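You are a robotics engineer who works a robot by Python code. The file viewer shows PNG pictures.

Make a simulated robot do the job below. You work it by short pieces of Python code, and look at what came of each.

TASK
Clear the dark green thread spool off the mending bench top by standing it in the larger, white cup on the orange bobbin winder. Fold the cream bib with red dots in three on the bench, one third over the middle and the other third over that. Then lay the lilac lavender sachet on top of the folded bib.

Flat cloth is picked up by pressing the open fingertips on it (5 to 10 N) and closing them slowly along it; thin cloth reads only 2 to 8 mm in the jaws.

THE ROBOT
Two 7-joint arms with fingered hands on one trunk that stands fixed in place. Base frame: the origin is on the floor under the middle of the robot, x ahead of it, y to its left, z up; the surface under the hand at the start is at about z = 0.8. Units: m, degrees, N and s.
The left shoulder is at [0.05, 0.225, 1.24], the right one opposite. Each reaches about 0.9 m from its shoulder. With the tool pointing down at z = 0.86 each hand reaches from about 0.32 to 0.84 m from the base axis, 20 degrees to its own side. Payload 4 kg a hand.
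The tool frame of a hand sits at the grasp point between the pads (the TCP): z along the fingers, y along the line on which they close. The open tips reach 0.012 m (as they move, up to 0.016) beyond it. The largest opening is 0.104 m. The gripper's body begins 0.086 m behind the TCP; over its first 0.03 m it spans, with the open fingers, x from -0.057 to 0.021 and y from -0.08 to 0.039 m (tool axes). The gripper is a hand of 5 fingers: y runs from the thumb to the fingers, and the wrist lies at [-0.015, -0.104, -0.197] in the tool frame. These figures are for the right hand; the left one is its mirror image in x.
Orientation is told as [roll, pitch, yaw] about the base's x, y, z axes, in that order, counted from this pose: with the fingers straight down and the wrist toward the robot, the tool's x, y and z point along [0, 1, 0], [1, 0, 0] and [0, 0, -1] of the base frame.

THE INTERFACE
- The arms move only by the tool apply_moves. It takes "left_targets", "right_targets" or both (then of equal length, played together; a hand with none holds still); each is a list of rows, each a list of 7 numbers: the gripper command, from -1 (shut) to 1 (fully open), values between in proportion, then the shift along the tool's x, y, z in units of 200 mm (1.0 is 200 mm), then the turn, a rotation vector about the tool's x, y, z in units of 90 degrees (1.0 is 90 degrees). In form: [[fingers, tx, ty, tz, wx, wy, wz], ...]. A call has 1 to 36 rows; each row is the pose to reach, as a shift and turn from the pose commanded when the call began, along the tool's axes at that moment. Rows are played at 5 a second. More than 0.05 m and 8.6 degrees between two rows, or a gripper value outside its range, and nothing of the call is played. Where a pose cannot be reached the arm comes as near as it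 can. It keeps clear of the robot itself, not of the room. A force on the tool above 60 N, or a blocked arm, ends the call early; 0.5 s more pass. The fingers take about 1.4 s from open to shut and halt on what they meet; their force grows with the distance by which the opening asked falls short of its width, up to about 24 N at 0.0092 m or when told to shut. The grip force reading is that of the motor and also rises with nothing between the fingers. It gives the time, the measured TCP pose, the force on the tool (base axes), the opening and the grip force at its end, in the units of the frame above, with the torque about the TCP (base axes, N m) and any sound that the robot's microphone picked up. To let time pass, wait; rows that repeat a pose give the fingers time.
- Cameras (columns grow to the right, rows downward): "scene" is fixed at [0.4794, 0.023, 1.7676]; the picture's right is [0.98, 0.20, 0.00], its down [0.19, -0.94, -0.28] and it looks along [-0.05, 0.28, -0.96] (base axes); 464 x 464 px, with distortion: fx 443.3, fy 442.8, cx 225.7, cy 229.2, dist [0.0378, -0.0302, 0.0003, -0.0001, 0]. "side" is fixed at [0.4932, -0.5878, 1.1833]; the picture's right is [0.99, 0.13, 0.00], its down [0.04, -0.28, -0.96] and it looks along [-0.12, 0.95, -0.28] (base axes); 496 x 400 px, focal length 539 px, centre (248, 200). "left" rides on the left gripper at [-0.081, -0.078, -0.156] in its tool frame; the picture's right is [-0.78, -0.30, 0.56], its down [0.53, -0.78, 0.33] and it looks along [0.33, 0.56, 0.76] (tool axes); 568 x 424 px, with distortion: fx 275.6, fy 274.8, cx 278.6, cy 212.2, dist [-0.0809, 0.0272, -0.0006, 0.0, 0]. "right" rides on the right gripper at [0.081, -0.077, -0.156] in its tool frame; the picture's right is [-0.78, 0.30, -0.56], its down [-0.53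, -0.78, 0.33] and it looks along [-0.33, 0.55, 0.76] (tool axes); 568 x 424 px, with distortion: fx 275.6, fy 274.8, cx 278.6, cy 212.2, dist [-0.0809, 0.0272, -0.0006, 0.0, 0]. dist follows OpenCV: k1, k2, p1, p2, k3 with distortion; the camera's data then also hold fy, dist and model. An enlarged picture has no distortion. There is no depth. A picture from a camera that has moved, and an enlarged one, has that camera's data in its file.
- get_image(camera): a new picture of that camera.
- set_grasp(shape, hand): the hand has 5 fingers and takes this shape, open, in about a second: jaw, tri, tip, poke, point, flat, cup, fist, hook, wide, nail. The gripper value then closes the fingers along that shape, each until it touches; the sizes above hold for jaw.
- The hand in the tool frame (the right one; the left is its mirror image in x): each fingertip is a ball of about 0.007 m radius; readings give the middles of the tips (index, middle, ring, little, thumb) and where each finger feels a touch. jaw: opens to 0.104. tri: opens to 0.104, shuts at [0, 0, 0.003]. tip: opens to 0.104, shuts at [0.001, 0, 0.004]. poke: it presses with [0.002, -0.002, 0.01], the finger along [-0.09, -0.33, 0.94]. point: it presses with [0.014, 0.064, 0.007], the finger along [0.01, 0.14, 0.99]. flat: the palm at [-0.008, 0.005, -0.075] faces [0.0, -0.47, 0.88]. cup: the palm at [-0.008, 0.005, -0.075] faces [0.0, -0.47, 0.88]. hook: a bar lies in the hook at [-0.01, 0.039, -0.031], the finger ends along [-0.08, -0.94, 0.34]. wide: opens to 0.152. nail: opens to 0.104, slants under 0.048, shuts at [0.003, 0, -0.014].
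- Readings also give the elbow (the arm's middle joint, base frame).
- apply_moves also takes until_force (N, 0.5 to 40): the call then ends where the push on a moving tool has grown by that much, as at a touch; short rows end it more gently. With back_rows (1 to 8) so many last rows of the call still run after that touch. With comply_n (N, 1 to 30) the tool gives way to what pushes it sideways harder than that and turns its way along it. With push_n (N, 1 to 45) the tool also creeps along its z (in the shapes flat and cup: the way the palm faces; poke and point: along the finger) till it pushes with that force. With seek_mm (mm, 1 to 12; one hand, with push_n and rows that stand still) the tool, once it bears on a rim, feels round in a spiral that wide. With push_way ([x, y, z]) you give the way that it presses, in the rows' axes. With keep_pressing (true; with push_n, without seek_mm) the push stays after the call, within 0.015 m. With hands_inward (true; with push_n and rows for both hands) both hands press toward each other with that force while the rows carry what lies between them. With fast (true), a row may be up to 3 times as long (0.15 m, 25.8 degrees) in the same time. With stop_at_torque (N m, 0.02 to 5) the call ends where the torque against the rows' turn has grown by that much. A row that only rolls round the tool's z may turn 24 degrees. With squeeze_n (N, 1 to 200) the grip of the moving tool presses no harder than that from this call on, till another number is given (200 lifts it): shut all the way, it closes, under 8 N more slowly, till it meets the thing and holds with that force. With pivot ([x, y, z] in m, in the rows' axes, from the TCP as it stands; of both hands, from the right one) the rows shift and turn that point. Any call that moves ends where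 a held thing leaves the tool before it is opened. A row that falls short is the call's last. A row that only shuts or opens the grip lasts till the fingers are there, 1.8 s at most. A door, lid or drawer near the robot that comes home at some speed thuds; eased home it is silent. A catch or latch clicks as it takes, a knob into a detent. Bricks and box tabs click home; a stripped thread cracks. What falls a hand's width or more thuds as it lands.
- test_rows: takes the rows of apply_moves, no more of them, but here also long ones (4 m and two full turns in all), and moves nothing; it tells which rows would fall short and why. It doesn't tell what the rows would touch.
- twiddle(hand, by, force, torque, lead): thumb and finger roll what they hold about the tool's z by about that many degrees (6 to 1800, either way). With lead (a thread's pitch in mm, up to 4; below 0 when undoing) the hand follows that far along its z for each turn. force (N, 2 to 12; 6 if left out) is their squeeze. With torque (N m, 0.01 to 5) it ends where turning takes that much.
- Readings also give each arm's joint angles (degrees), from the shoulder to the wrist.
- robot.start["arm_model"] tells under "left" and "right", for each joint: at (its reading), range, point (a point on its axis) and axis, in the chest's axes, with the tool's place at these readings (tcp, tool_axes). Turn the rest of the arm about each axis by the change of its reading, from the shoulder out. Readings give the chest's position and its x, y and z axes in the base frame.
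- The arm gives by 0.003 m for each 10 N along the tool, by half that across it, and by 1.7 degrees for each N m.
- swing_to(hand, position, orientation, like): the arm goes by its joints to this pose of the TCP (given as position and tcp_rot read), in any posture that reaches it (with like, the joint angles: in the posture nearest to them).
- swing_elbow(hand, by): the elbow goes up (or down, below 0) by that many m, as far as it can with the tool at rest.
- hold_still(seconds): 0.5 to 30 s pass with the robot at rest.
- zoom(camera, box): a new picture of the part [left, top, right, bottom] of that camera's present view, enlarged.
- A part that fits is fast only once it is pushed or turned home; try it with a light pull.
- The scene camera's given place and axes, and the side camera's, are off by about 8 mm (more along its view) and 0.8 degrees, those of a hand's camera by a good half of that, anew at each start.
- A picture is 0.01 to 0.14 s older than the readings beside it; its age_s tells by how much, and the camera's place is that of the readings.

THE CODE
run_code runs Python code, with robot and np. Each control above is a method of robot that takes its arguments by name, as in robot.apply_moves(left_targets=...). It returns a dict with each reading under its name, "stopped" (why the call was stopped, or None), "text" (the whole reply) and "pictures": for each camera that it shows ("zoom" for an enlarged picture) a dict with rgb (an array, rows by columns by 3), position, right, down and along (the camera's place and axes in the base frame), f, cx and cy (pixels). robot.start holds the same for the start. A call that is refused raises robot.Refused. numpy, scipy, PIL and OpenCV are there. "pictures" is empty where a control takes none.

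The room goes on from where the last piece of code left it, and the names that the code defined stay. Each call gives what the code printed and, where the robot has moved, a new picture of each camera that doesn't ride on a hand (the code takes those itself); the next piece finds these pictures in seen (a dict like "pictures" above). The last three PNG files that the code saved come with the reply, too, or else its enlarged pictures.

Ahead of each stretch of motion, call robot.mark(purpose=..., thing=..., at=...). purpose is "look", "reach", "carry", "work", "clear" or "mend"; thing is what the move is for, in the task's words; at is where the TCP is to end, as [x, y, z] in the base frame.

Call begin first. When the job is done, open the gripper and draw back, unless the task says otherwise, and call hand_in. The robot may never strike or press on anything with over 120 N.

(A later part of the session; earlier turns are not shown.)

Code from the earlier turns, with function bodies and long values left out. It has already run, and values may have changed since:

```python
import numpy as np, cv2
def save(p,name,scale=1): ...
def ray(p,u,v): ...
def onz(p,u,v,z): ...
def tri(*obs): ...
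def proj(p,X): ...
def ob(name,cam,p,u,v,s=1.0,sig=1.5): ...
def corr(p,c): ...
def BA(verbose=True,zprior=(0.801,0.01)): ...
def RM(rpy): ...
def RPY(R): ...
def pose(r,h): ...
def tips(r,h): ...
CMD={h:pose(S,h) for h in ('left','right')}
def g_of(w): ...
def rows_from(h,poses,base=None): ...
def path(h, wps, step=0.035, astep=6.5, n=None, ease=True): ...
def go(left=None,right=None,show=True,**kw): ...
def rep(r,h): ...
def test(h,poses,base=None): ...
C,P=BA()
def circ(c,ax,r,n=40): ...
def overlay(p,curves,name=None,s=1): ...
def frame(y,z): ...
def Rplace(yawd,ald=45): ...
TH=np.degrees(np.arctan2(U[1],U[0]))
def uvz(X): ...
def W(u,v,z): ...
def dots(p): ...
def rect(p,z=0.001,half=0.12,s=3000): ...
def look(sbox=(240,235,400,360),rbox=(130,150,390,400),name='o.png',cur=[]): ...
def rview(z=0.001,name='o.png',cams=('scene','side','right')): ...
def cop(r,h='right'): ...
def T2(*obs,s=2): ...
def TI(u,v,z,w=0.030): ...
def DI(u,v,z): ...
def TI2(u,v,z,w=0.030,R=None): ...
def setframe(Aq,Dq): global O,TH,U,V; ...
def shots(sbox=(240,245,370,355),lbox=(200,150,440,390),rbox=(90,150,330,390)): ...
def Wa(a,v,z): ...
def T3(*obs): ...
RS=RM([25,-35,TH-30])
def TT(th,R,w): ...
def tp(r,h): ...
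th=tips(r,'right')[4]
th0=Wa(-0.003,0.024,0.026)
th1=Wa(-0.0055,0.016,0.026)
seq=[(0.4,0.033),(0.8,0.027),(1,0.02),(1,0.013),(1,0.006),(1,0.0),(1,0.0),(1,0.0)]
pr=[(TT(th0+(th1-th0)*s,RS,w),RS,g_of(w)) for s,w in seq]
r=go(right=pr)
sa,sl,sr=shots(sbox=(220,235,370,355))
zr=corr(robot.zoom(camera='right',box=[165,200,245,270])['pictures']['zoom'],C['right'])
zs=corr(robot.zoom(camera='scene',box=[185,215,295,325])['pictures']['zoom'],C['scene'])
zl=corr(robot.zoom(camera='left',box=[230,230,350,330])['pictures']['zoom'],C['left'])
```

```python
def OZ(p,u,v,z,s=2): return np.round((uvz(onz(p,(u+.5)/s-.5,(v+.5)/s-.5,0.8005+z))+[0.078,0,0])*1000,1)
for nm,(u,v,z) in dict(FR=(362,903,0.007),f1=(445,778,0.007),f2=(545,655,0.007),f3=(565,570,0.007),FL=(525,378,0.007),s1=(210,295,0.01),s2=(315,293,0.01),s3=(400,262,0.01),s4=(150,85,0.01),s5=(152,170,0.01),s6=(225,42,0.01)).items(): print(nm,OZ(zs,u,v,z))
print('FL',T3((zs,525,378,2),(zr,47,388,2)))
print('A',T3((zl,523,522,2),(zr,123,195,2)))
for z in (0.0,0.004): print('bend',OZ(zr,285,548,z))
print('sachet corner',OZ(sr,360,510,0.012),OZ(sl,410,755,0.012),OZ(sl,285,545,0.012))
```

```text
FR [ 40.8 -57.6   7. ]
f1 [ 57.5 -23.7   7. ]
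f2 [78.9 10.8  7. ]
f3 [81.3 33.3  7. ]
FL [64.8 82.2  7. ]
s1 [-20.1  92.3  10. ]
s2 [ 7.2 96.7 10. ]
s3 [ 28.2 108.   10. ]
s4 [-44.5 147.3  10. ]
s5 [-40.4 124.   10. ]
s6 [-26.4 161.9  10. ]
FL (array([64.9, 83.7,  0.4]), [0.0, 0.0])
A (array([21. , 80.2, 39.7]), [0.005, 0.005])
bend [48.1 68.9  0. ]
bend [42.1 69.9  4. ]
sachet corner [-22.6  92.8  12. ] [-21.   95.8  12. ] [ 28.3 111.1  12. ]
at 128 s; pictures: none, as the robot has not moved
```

```python
print(np.round((uvz(CMD['right'][0])+[0.078,0,0])*1000,1),np.round((uvz(CMD['left'][0])+[0.078,0,0])*1000,1))
R1=RM([28,-20,TH-12]);L1=RM([-35,0,TH-5])
pr=path('right',[(Wa(-0.012,0.011,0.031),RM([26,-29,TH-23]),-1),(Wa(-0.030,-0.008,0.032),R1,-1)],n=9)
pl=path('left',[(Wa(0.014,0.069,0.048),RM([-35,0,TH-2]),-1),(Wa(-0.013,0.059,0.038),L1,-1)],n=9)
print([round(float(np.linalg.norm(a[0]-b[0])),4) for a,b in zip(pl,pr)])
def cam(h,p,R): return p+R@np.array([0.081 if h=='right' else -0.081,-0.077,-0.156])
print([round(float(np.linalg.norm(cam('left',*a[:2])-cam('right',*b[:2]))),3) for a,b in zip(pl,pr)])
t=robot.test_rows(right_targets=rows_from('right',pr),left_targets=rows_from('left',pl))['text'];print(t)
if t.startswith('every row'):
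    robot.mark(purpose='work',thing='cream bib with red dots',at=list(map(float,pl[-1][0])))
    r=go(left=pl,right=pr);tp(r,'right');tp(r,'left')
    sa,sl,sr=shots(sbox=(210,235,360,355))
    zs=corr(robot.zoom(camera='scene',box=[175,225,285,335])['pictures']['zoom'],C['scene']);save(zs,'l.png',2)
```

```text
[-2.5 12.8 32.2] [36.  70.3 54.3]
[0.0714, 0.0698, 0.0681, 0.0665, 0.0659, 0.0661, 0.0671, 0.0683, 0.0694]
[0.135, 0.13, 0.124, 0.118, 0.113, 0.11, 0.108, 0.109, 0.109]
every row is in reach
left fingertips at the last pose, as now bent (base frame): [[0.408, 0.204, 0.837], [0.403, 0.25, 0.882], [0.401, 0.267, 0.879], [0.401, 0.279, 0.875], [0.397, 0.21, 0.834]]
right fingertips at the last pose, as now bent (base frame): [[0.398, 0.148, 0.832], [0.396, 0.132, 0.823], [0.392, 0.116, 0.819], [0.39, 0.097, 0.823], [0.387, 0.143, 0.825]]
left t 129.1 stop stopped in row 3 (right hand): the force on the tool passed its limit at 72 N (the readings are from after the stop); the commanded pose is now the measured one pos [0.4486, 0.2224, 0.8538] rot [-35.2, -0.4, 3.1] F [0.6, 0.2, -0.2] w 0.0001 gf 9.5 elbow [0.09, 0.5422, 1.0972]
right t 129.1 stop stopped in row 3 (right hand): the force on the tool passed its limit at 72 N (the readings are from after the stop); the commanded pose is now the measured one pos [0.4137, 0.1616, 0.8328] rot [25.6, -33.6, -25.6] F [-0.2, 0.6, 0.2] w 0.0 gf 23.6 elbow [0.2044, -0.1766, 0.9298]
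right [[1.4, 16.7, 33.6], [-2.8, 5.8, 27.4], [-12.8, -12.2, 22.3], [-22.0, -28.9, 27.5], [-6.3, 14.3, 27.0]]
left [[36.2, 64.7, 51.7], [30.7, 111.1, 96.1], [27.7, 128.3, 92.3], [27.5, 140.7, 88.2], [25.2, 71.5, 48.3]]
at 129 s; hardest force stop 72 N; pictures: scene, side, s.png, r.png, l.png
```

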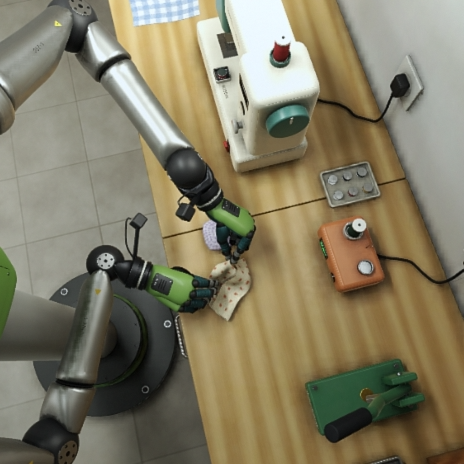

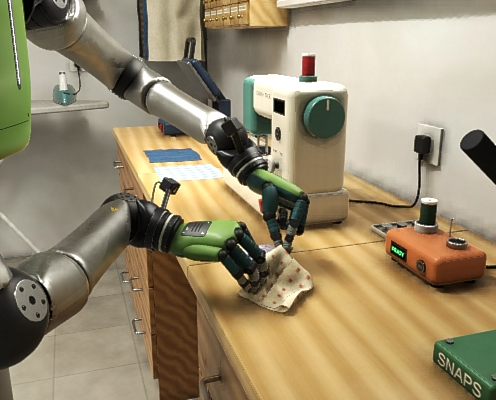

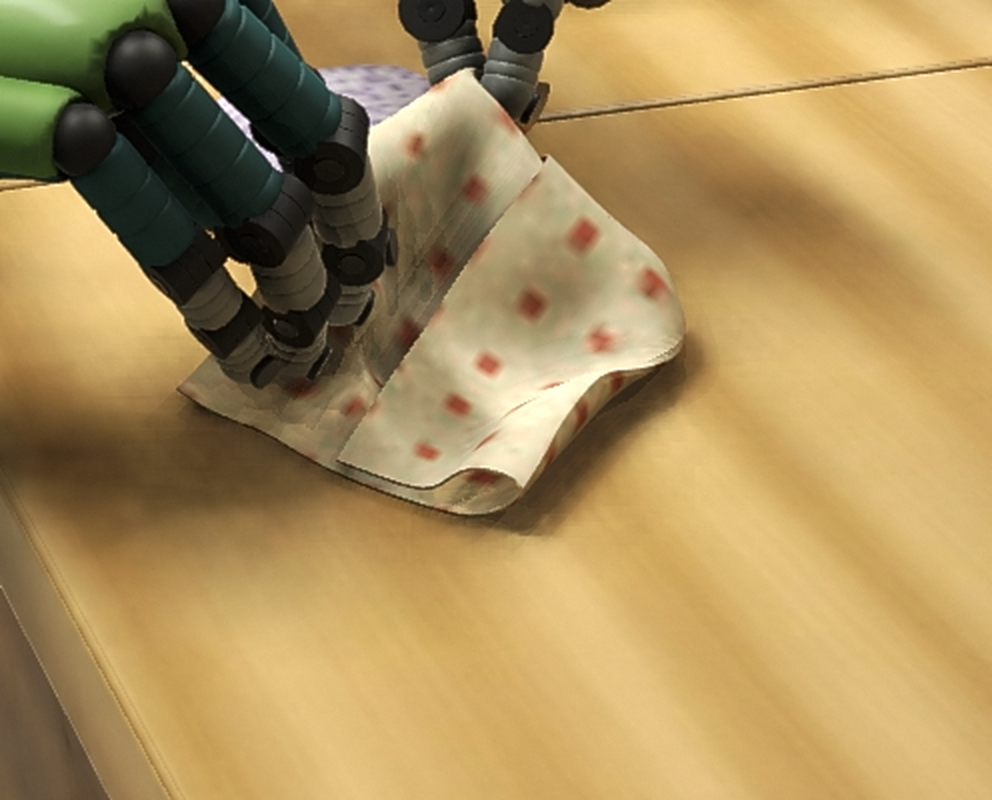

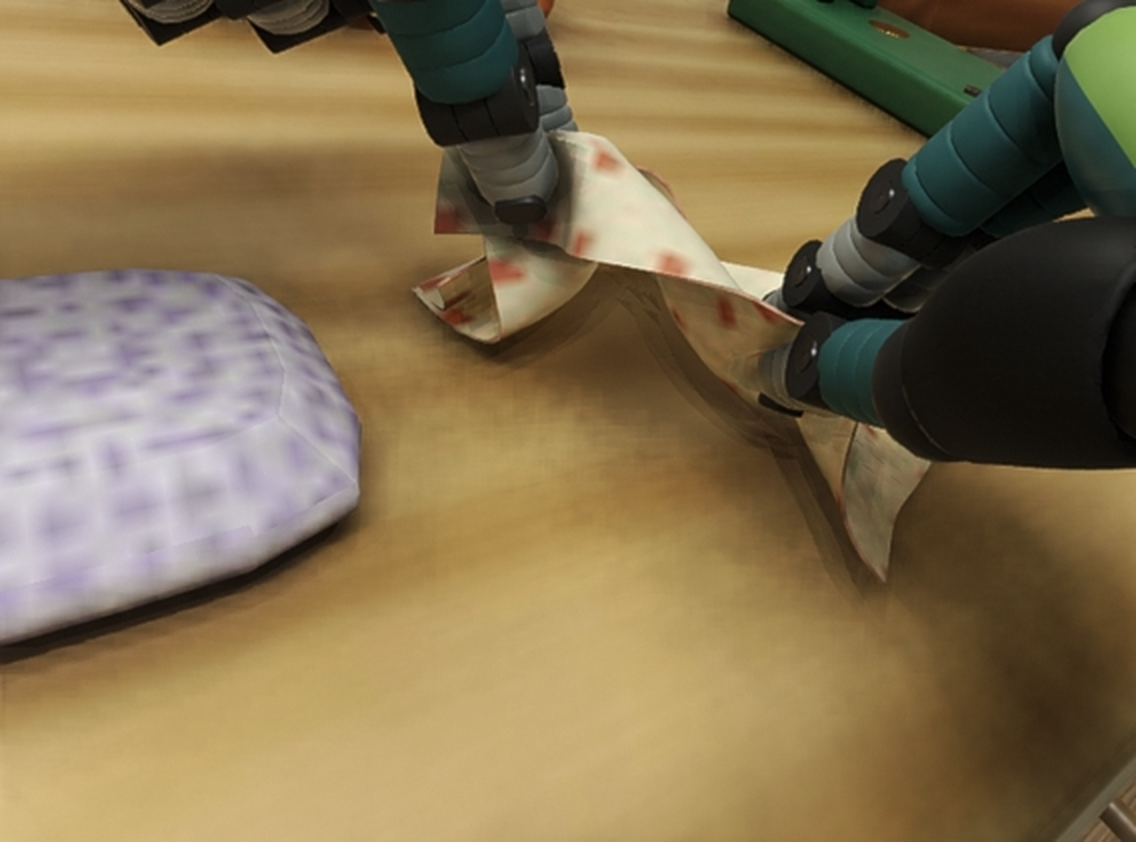

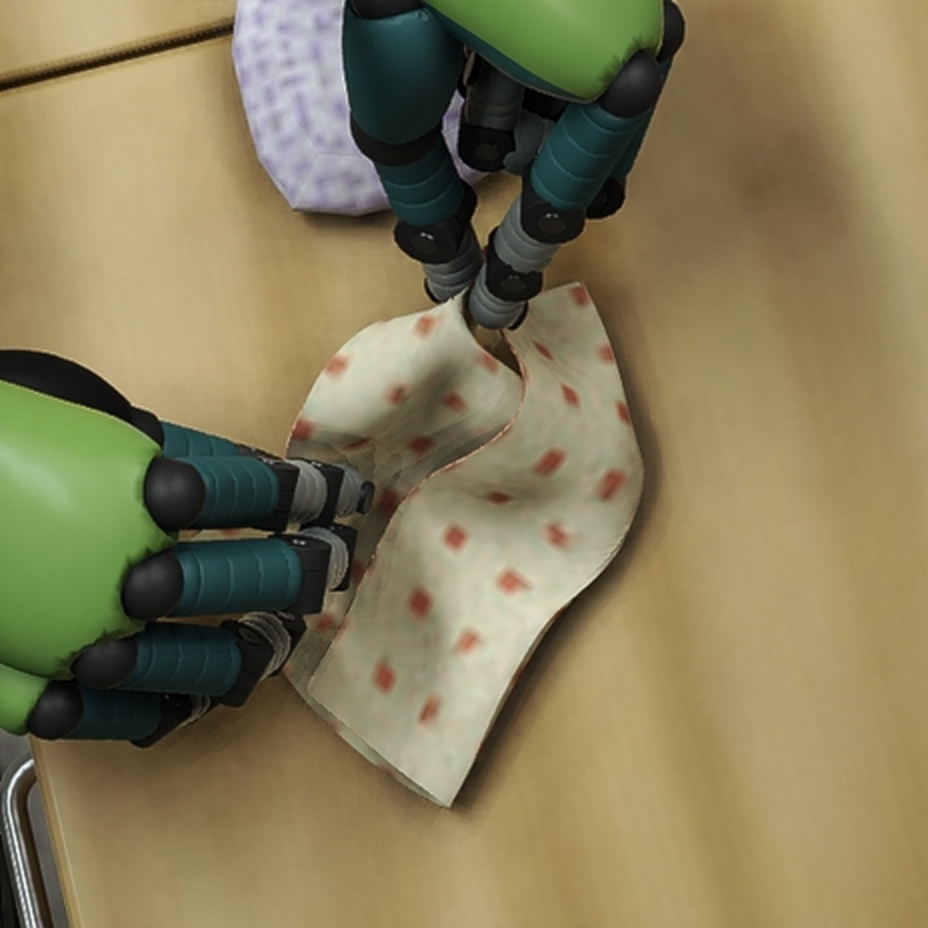

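```python
print(r['text'])
robot.get_image(camera='side')
p=robot.zoom(camera='side',box=[60,150,340,375])['pictures']['zoom'];save(p,'s.png',2)
p=robot.get_image(camera='left')['pictures']['left'];save(p,'l.png',2)
p=robot.get_image(camera='right')['pictures']['right'];save(p,'r.png',2)
```

```text
time_s: 129.1
left_position: [0.4486, 0.2224, 0.8538]
left_tcp_rot: [-35.2, -0.4, 3.1]
left_contact_force: [0.6, 0.2, -0.2]
left_moment: [-0.04, -0.01, 0.01]
left_gripper_width: 0.0001
left_grip_force: 9.5
left_shape: tip
left_fingertips: [[-0.0035, 0.0041, 0.0045], [0.0088, -0.0014, -0.0586], [0.025, -0.0046, -0.0654], [0.0375, -0.0049, -0.0692], [0.0039, -0.007, 0.0033]]
left_joint angles: [8.9, 67.1, -40.2, 117.4, 42.2, -27.5, 65.4]
left_elbow: [0.09, 0.5422, 1.0972]
right_position: [0.4137, 0.1616, 0.8328]
right_tcp_rot: [25.6, -33.6, -25.6]
right_contact_force: [-0.2, 0.6, 0.2]
right_moment: [-0.06, -0.03, 0.0]
right_gripper_width: 0.0
right_grip_force: 23.6
right_shape: jaw
right_fingertips: [[0.0069, 0.0043, 0.0047], [-0.0062, 0.0022, 0.0052], [-0.0266, -0.0006, 0.0001], [-0.0419, 0.0023, -0.012], [0.0006, -0.004, 0.0044]]
right_joint angles: [26.6, -4.4, -90.6, 87.1, -47.8, -96.0, 112.4]
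right_elbow: [0.2044, -0.1766, 0.9298]
left joints allow a turn about the tool's z of: [10.0, -130.0]
right joints allow a turn about the tool's z of: [10.0, -160.0]
chest position: [0.0001, -0.0, 1.2402]
chest axes: [[1.0, 0.0, 0.0001], [0.0, 1.0, 0.0], [-0.0001, 0.0, 1.0]]
stops so far: 1, the hardest at 72 N
stopped in row 3 (right hand): the force on the tool passed its limit at 72 N (the readings are from after the stop); the commanded pose is now the measured one
at 129 s; pictures: s.png, l.png, r.png
```

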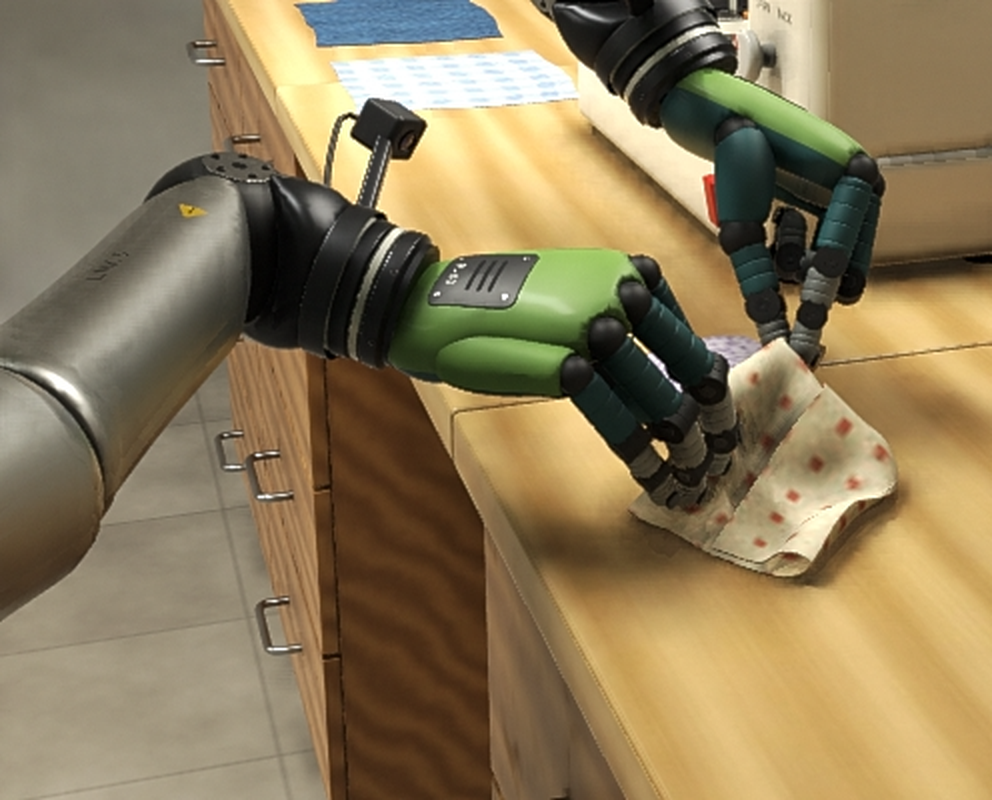

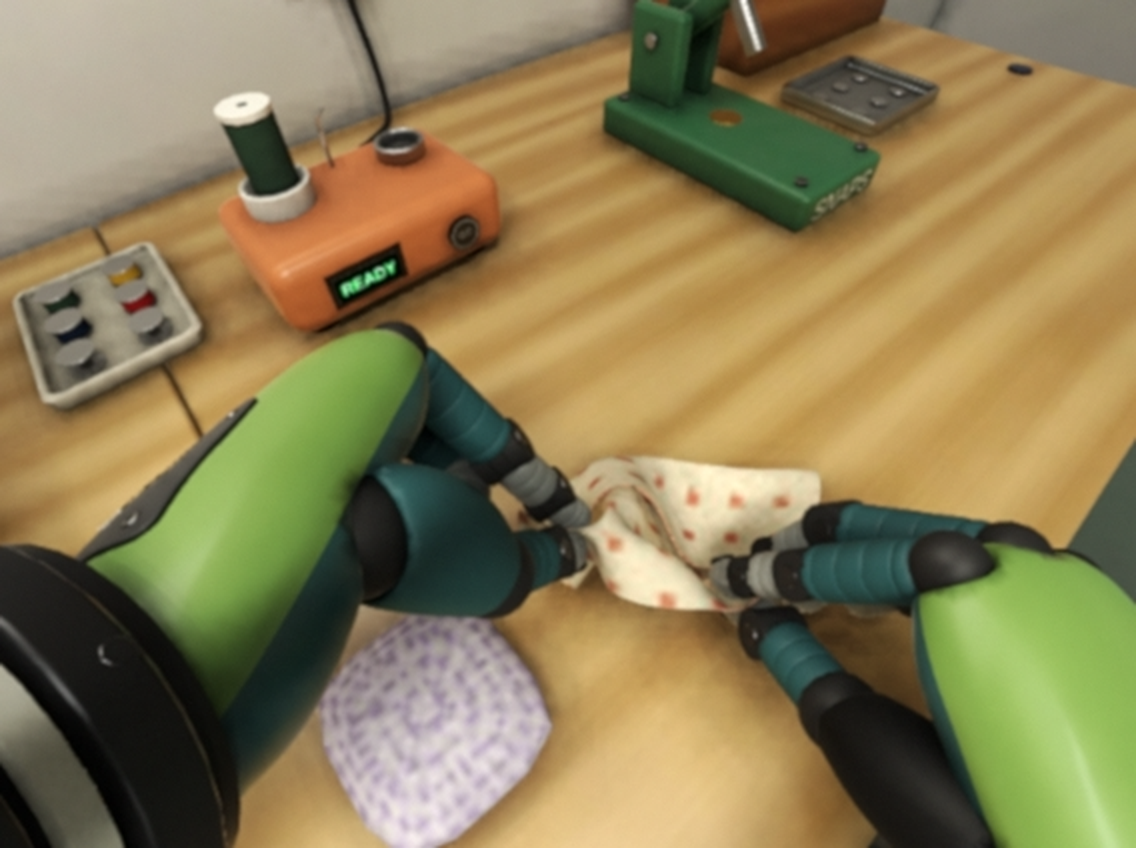

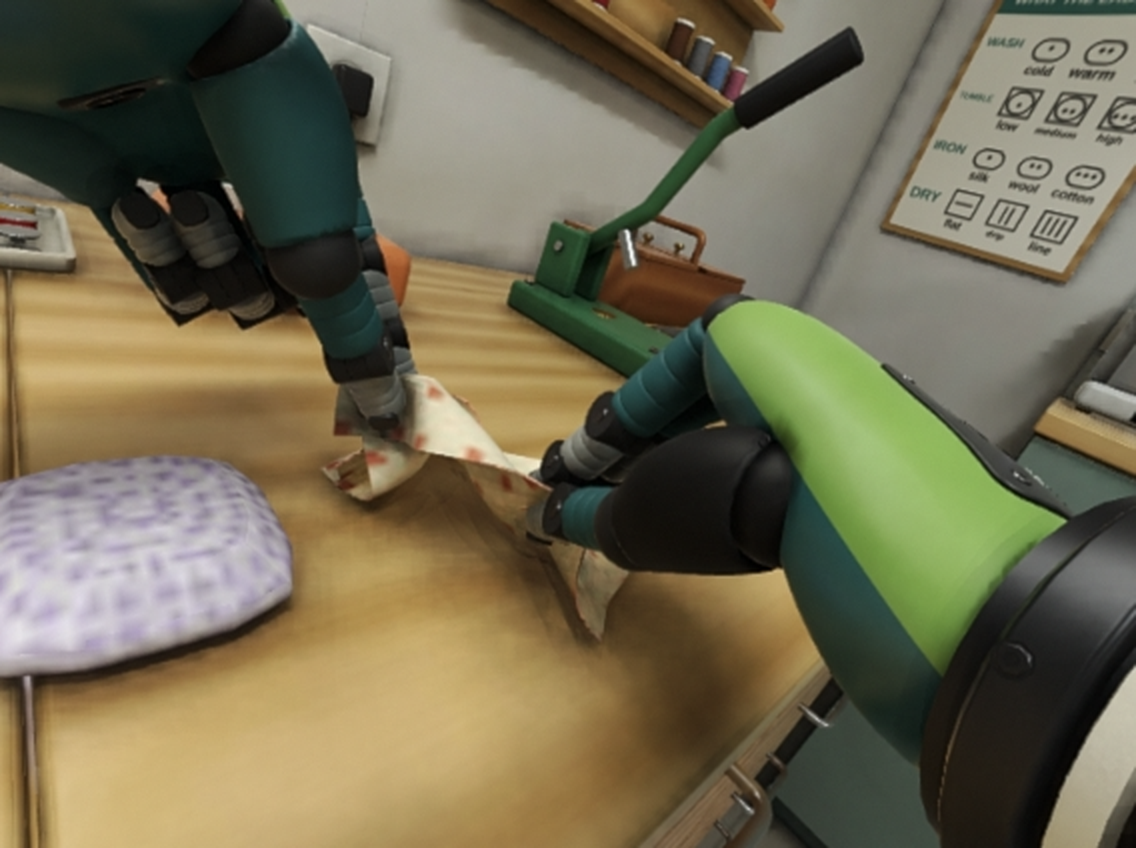

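```python
pr=path('right',[(Wa(-0.015,0.010,0.033),RM([26,-28,TH-22]),-1),(Wa(-0.030,-0.008,0.033),R1,-1)],n=10)
pl=path('left',[(Wa(0.010,0.068,0.048),RM([-35,0,TH-2]),-1),(Wa(-0.013,0.059,0.038),L1,-1)],n=10)
print([round(float(np.linalg.norm(a[0]-b[0])),4) for a,b in zip(pl,pr)])
robot.mark(purpose='work',thing='cream bib with red dots',at=list(map(float,pl[-1][0])))
r=go(left=pl,right=pr,squeeze_n=10);tp(r,'right');tp(r,'left')
sa,sl,sr=shots(sbox=(210,235,360,355))
zs=corr(robot.zoom(camera='scene',box=[175,225,285,335])['pictures']['zoom'],C['scene']);save(zs,'l.png',2)
```

```text
[0.072, 0.0704, 0.0687, 0.067, 0.0657, 0.0655, 0.066, 0.0671, 0.0683, 0.0693]
left t 131.7 stop None pos [0.4034, 0.2087, 0.8391] rot [-34.8, 0.1, -1.5] F [0.1, 0.3, 0.0] w 0.0001 gf 9.8 elbow [0.0736, 0.5465, 1.1059]
right t 131.7 stop None pos [0.3927, 0.1403, 0.8332] rot [28.2, -20.1, -8.8] F [-0.4, -0.2, -0.8] w 0.0 gf 9.7 elbow [0.2218, -0.2723, 0.9369]
right [[-21.9, -2.6, 33.1], [-26.1, -16.5, 24.2], [-29.9, -32.1, 20.6], [-32.4, -51.2, 24.8], [-29.9, -6.9, 27.6]]
left [[-10.2, 53.4, 36.9], [-11.6, 99.8, 81.7], [-13.3, 117.2, 78.0], [-12.5, 129.7, 74.0], [-20.6, 61.1, 33.7]]
at 132 s; pictures: scene, side, s.png, r.png, l.png
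```

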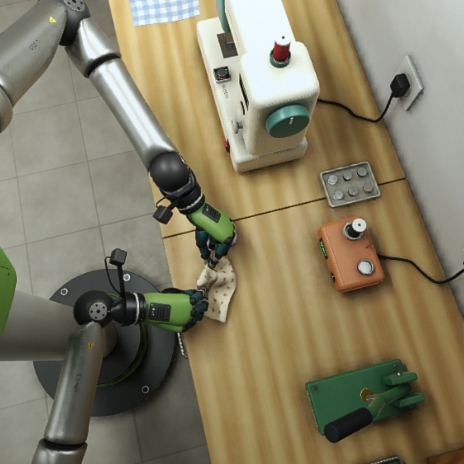

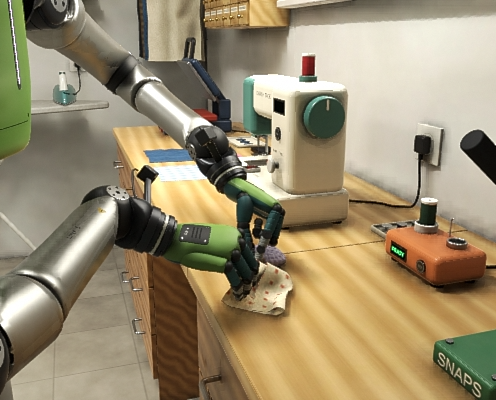

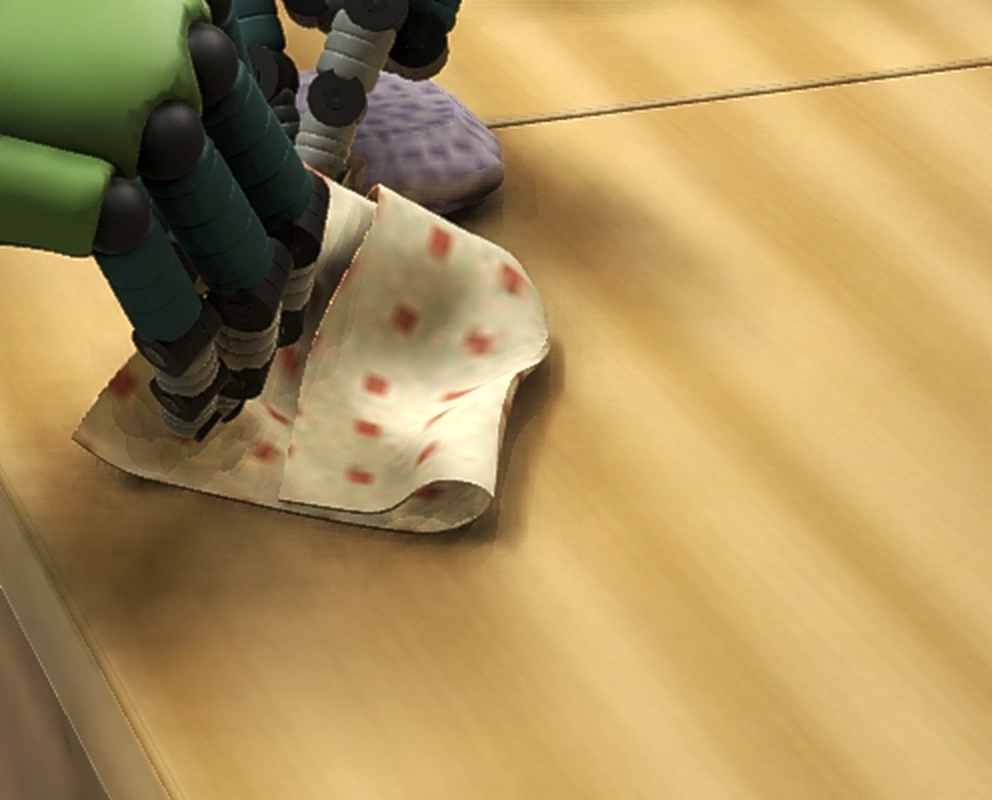

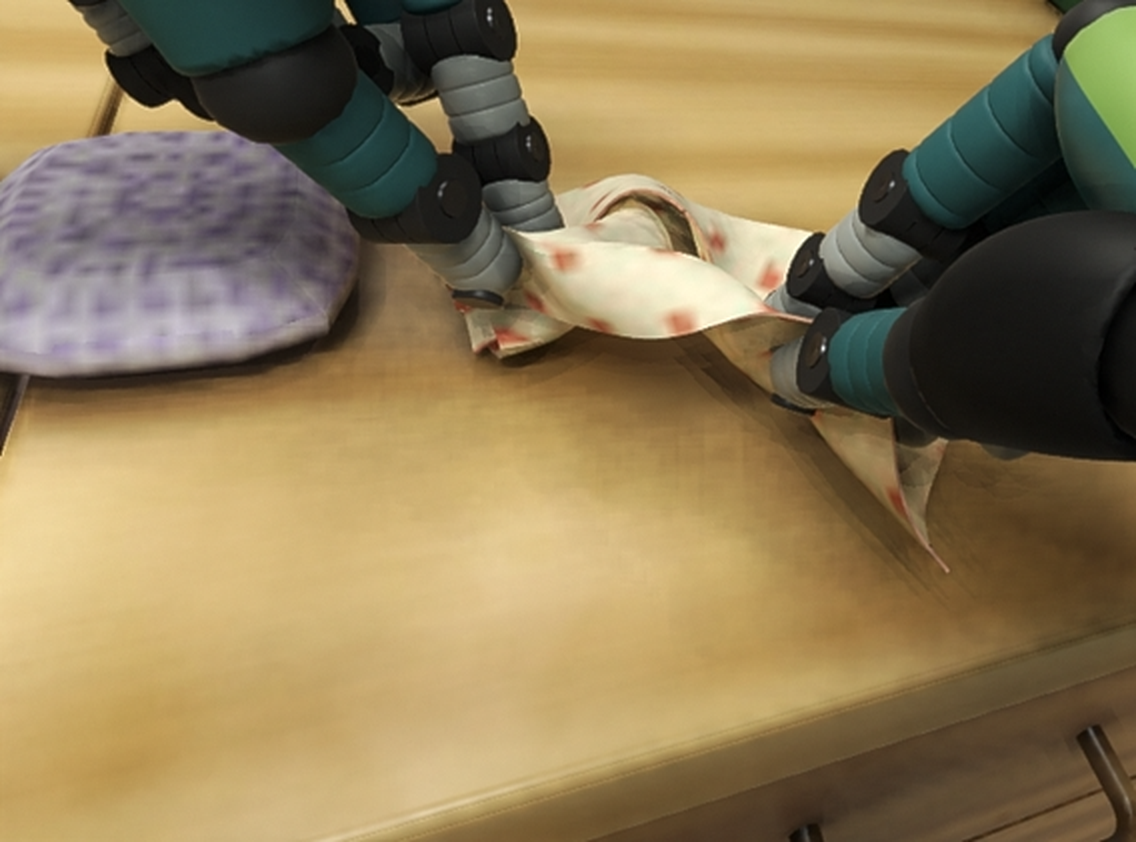

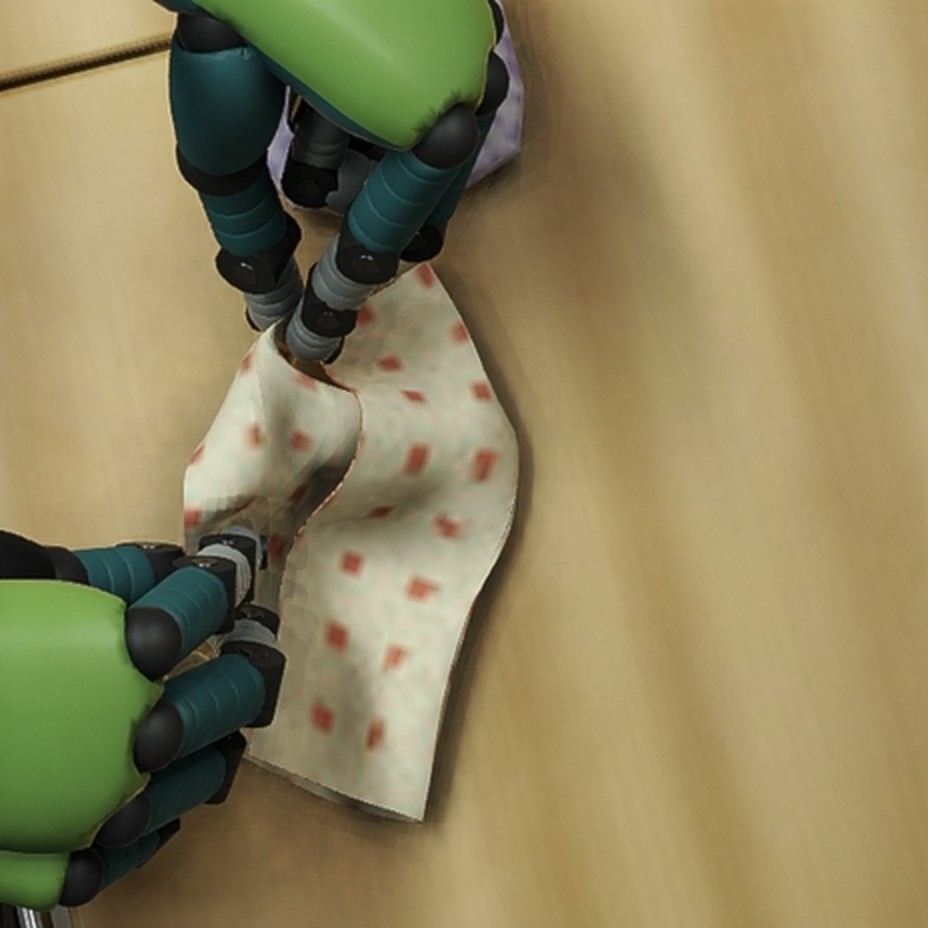

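```python
def TI(ix,R,w): return ix-R@np.array([0,(w/2+0.007),0.003])
pL,RL=CMD['left']
ix0=pL+RL@np.array([0,0.007,0.003])
seq=[(0.006,0,0),(0.013,0.001,0),(0.020,0.004,1),(0.027,0.009,3),(0.033,0.015,6),(0.036,0.019,8)]
pl=[]
for w,dz,pt in seq:
    R=RM([-35+pt*0.3,-pt,TH-5]);pl.append((TI(ix0+[0,0,dz],R,w),R,g_of(w)))
robot.mark(purpose='clear',thing='cream bib with red dots',at=list(map(float,pl[-1][0])))
r=go(left=pl);tp(r,'left')
sa,sl,sr=shots(sbox=(200,235,350,355))
zs=corr(robot.zoom(camera='scene',box=[175,225,285,335])['pictures']['zoom'],C['scene']);save(zs,'l.png',2)
```

```text
left t 133.4 stop None pos [0.3859, 0.2091, 0.8546] rot [-32.4, -8.1, -1.7] F [0.3, 0.0, -0.5] w 0.0354 gf 0.1 elbow [0.0361, 0.5492, 1.1042]
left [[-7.5, 56.6, 54.7], [-37.0, 94.7, 88.3], [-38.1, 112.5, 86.4], [-37.9, 125.3, 85.6], [-55.8, 60.2, 48.0]]
at 133 s; pictures: scene, side, s.png, r.png, l.png
```

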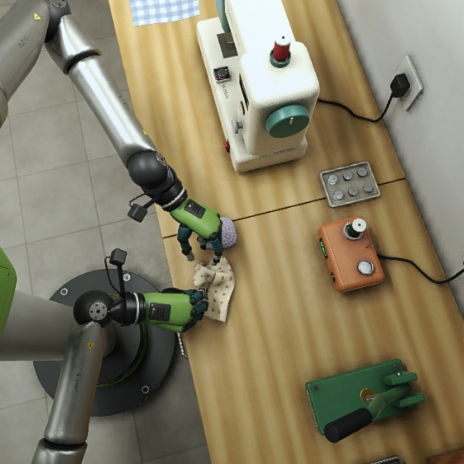

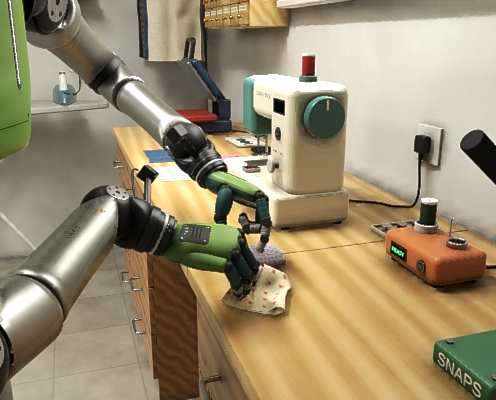

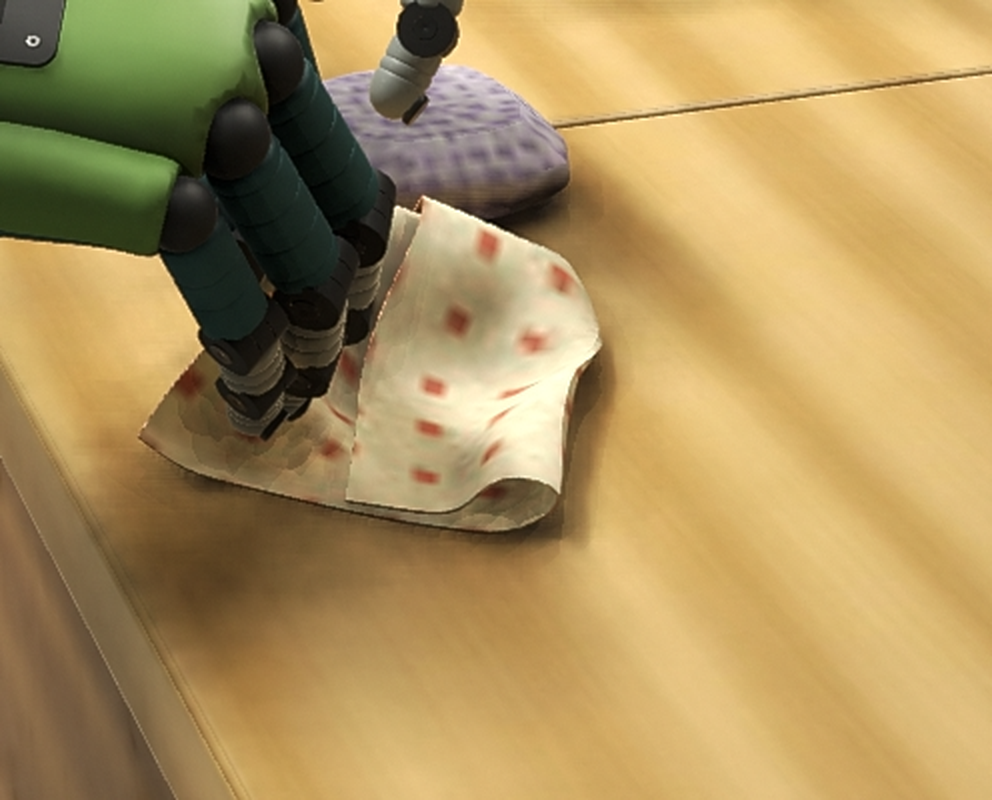

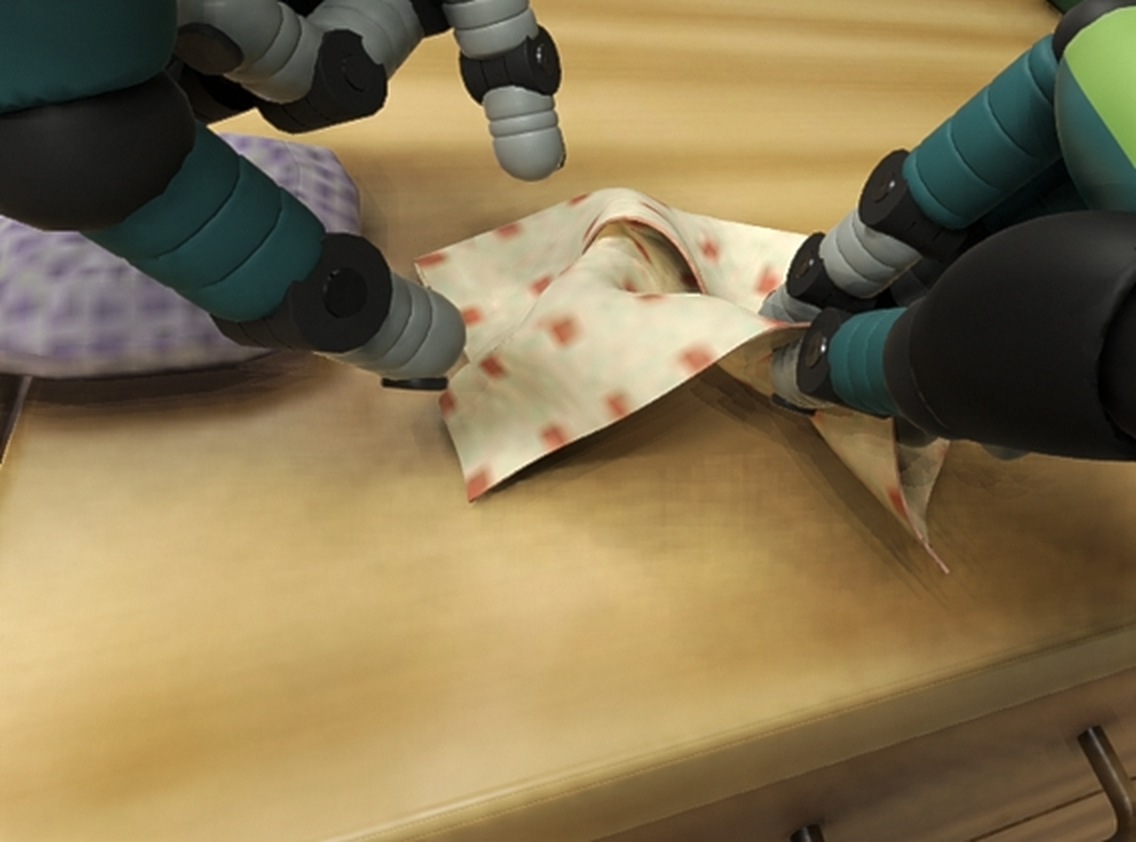

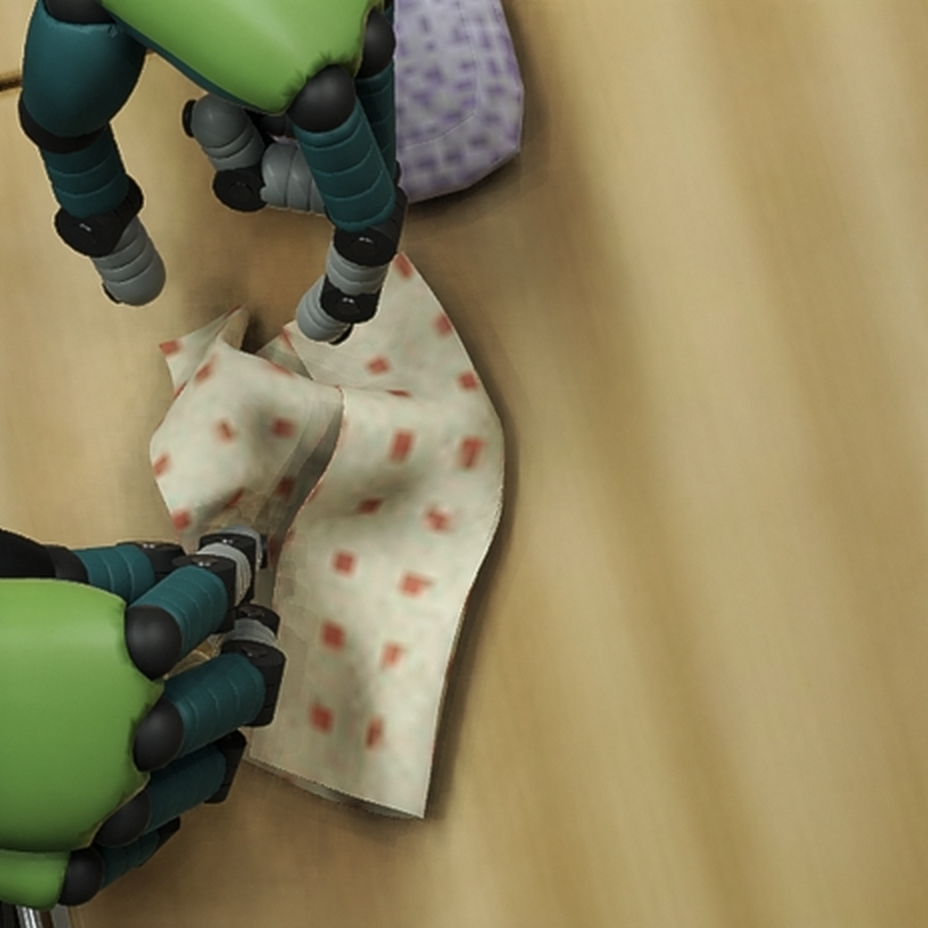

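```python
sl=corr(robot.zoom(camera='left',box=[220,200,420,370])['pictures']['zoom'],C['left']);save(sl,'l.png',2)
zr=corr(robot.zoom(camera='right',box=[160,200,270,300])['pictures']['zoom'],C['right']);save(zr,'r.png',2)
zs2=corr(robot.zoom(camera='scene',box=[185,245,245,305])['pictures']['zoom'],C['scene']);save(zs2,'s.png',2)
```

```text
at 133 s; pictures: l.png, r.png, s.png
```

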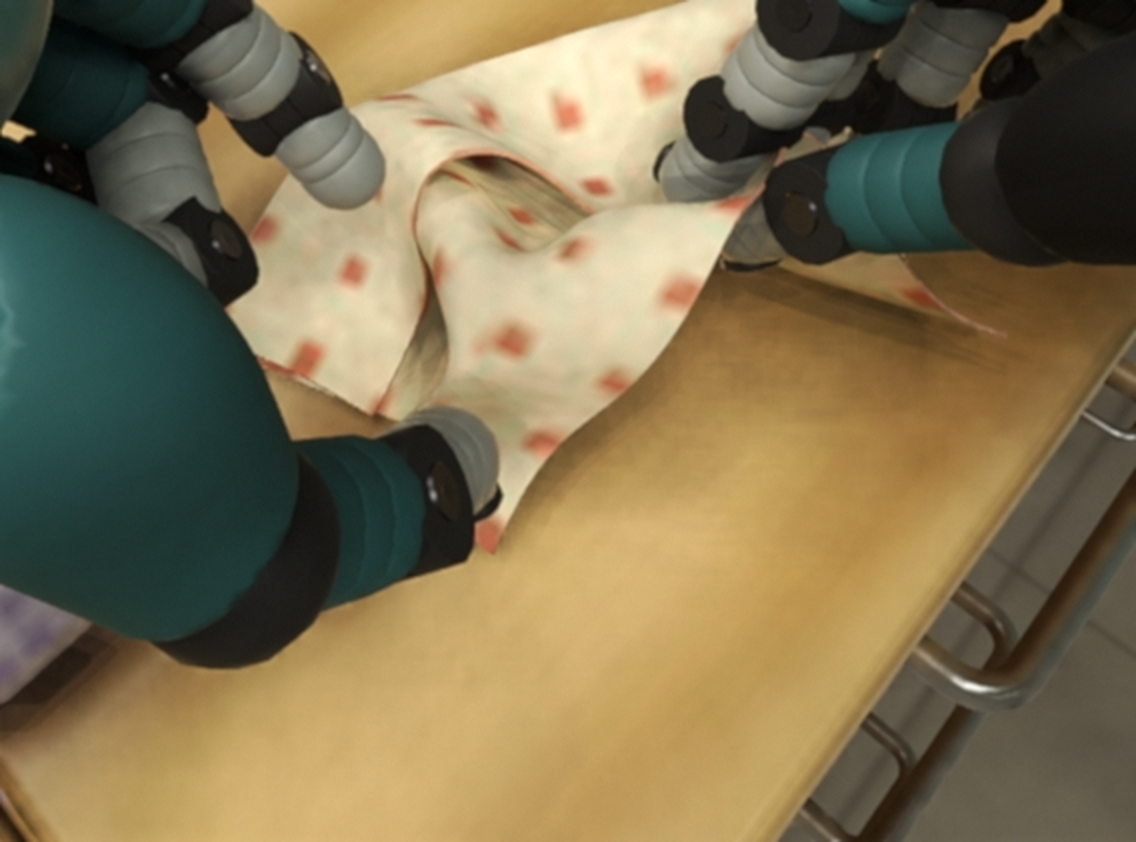

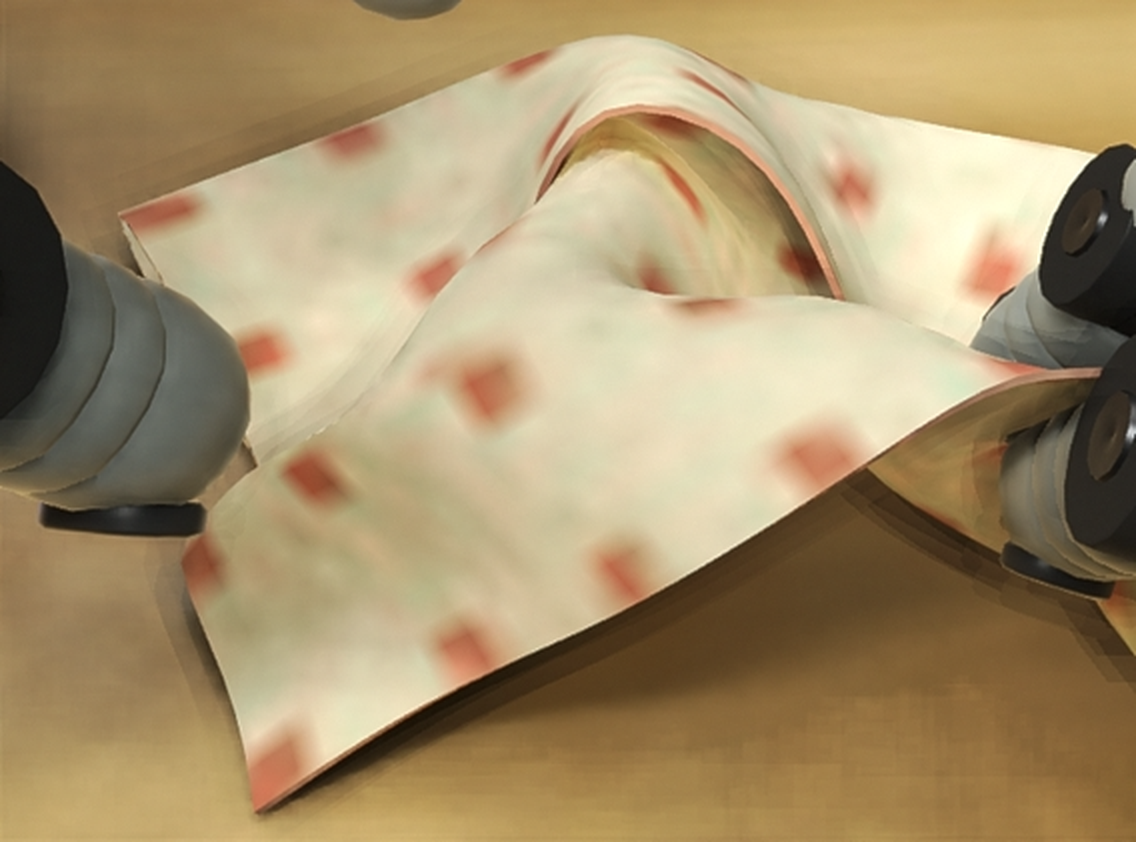

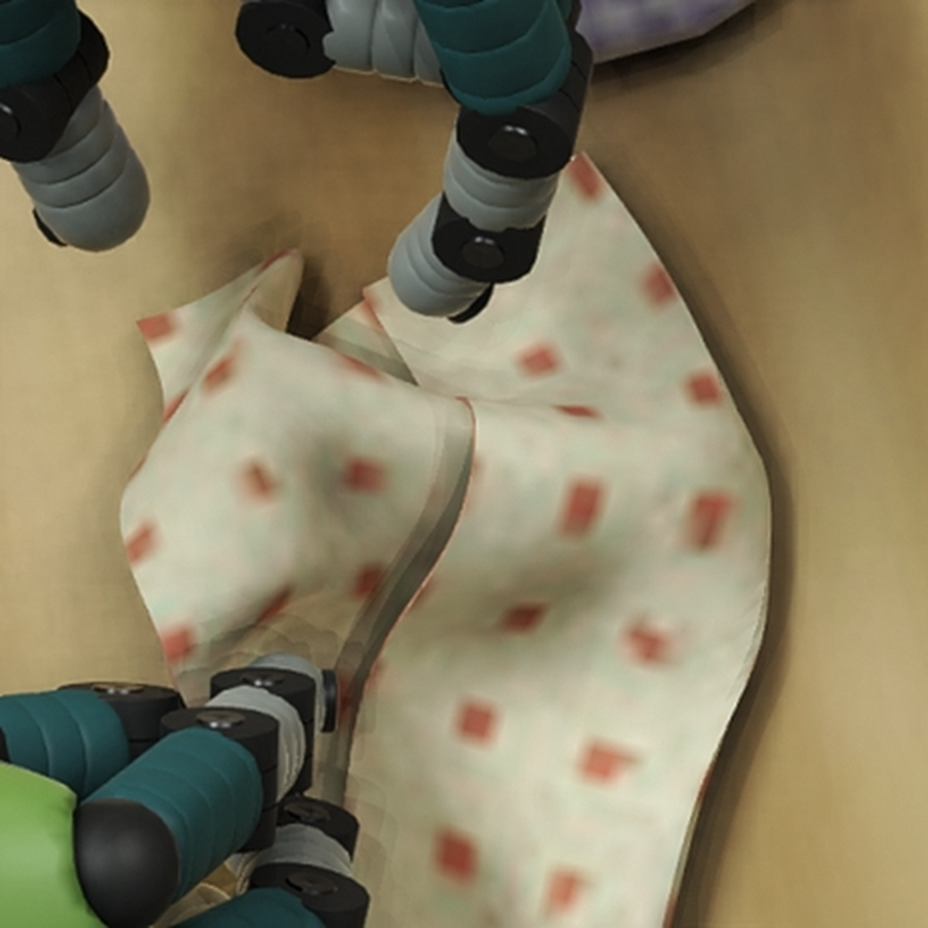

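```python
P={}
P['A']=T3((zr,258,812,2),(sl,494,553,2),(zs2,137,320,2))
P['r2']=T3((zr,466,652,2),(sl,543,442,2),(zs2,175,405,2))
P['r3']=T3((zr,620,572,2),(sl,614,381,2),(zs2,135,470,2))
P['r4']=T3((zr,817,458,2),(sl,679,293,2),(zs2,139,543,2))
P['r5']=T3((zr,1010,368,2),(sl,733,204,2),(zs2,176,645,2))
P['r3b']=T3((zr,487,388,2),(sl,511,341,2),(zs2,258,480,2))
P['r4b']=T3((zr,705,306,2),(sl,572,248,2))
P['r2b']=T3((zr,314,478,2),(zs2,219,374,2))
P['r1b']=T3((zr,202,563,2),(zs2,272,260,2))
P['flapL']=T3((sl,372,413,2),(zs2,364,290,2))
P['FL']=T3((zr,120,214,2),(zs2,583,152,2))
P['flaptop']=T3((zr,640,108,2),(zs2,470,400,2))
P['FR']=T3((zs,425,817,2),(sa,560,490,2))
P['flapR']=T3((zs,250,757,2),(sa,347,500,2))
P['D']=T3((sa,139,436,2),(sr,948,573,2),(sl,1000,335,2))
for k,v in P.items(): print(k,v)
```

```text
A (array([-49.9,  53.9,   0.7]), [0.0012, 0.0013, 0.0008])
r2 (array([-41.3,  40.2,  13.8]), [0.0012, 0.0014, 0.0008])
r3 (array([-43.6,  28.4,  29.2]), [0.0008, 0.0018, 0.0013])
r4 (array([-40.4,  15.9,  41.9]), [0.0012, 0.0017, 0.001])
r5 (array([-32.8,   2.3,  47.3]), [0.0008, 0.0015, 0.001])
r3b (array([-26.9,  37.3,  25.6]), [0.0054, 0.0032, 0.008])
r4b (array([-21.9,  26.2,  37.1]), [0.0006, 0.0006])
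r2b (array([-36.1,  48.2,  24.7]), [0.0047, 0.0047])
r1b (array([-32.2,  63.5,   7.8]), [0.0004, 0.0004])
flapL (array([-18.5,  63.3,   2.8]), [0.001, 0.001])
FL (array([ 9.5, 85.7,  5.7]), [0.0004, 0.0004])
flaptop (array([ 0.3, 38.6, 39.5]), [0.0031, 0.0031])
FR (array([ 35.1, -58.3,  11.6]), [0.0004, 0.0004])
flapR (array([-11.1, -48.8,   2.2]), [0.0001, 0.0001])
D (array([-56.2, -40.6,  11.6]), [0.0012, 0.0015, 0.002])
at 133 s; pictures: none, as the robot has not moved
```

```python
CMD['left']=pose(r,'left')
R2=RM([32,-8,TH+2]);LS=RM([-25,-33,TH+5])
pr=path('right',[(Wa(-0.028,-0.040,0.036),R2,-1)],n=9)
pl=path('left',[(TT(Wa(-0.070,0.025,0.030),LS,0.05),LS,g_of(0.05))],n=9)
print([round(float(np.linalg.norm(cam('left',*a[:2])-cam('right',*b[:2]))),3) for a,b in zip(pl,pr)])
wr=lambda h,p,R: p+R@np.array([-0.015 if h=='right' else 0.015,-0.104,-0.197])
print(wr('left',*pl[-1][:2]),wr('right',*pr[-1][:2]),cam('left',*pl[-1][:2]),cam('right',*pr[-1][:2]))
t=robot.test_rows(right_targets=rows_from('right',pr),left_targets=rows_from('left',pl))['text'];print(t)
```

```text
[0.081, 0.075, 0.071, 0.07, 0.075, 0.083, 0.092, 0.102, 0.109]
[0.1809 0.2453 0.938 ] [ 0.2818 -0.0197  0.9796] [0.2169 0.1452 0.9556] [0.2964 0.0853 0.9993]
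every row is in reach
left fingertips at the last pose, as now bent (base frame): [[0.397, 0.178, 0.861], [0.345, 0.201, 0.881], [0.339, 0.218, 0.88], [0.336, 0.23, 0.88], [0.355, 0.172, 0.834]]
right fingertips at the last pose, as now bent (base frame): [[0.401, 0.117, 0.836], [0.401, 0.102, 0.826], [0.401, 0.086, 0.822], [0.404, 0.067, 0.824], [0.394, 0.11, 0.832]]
at 133 s; pictures: scene, side
```

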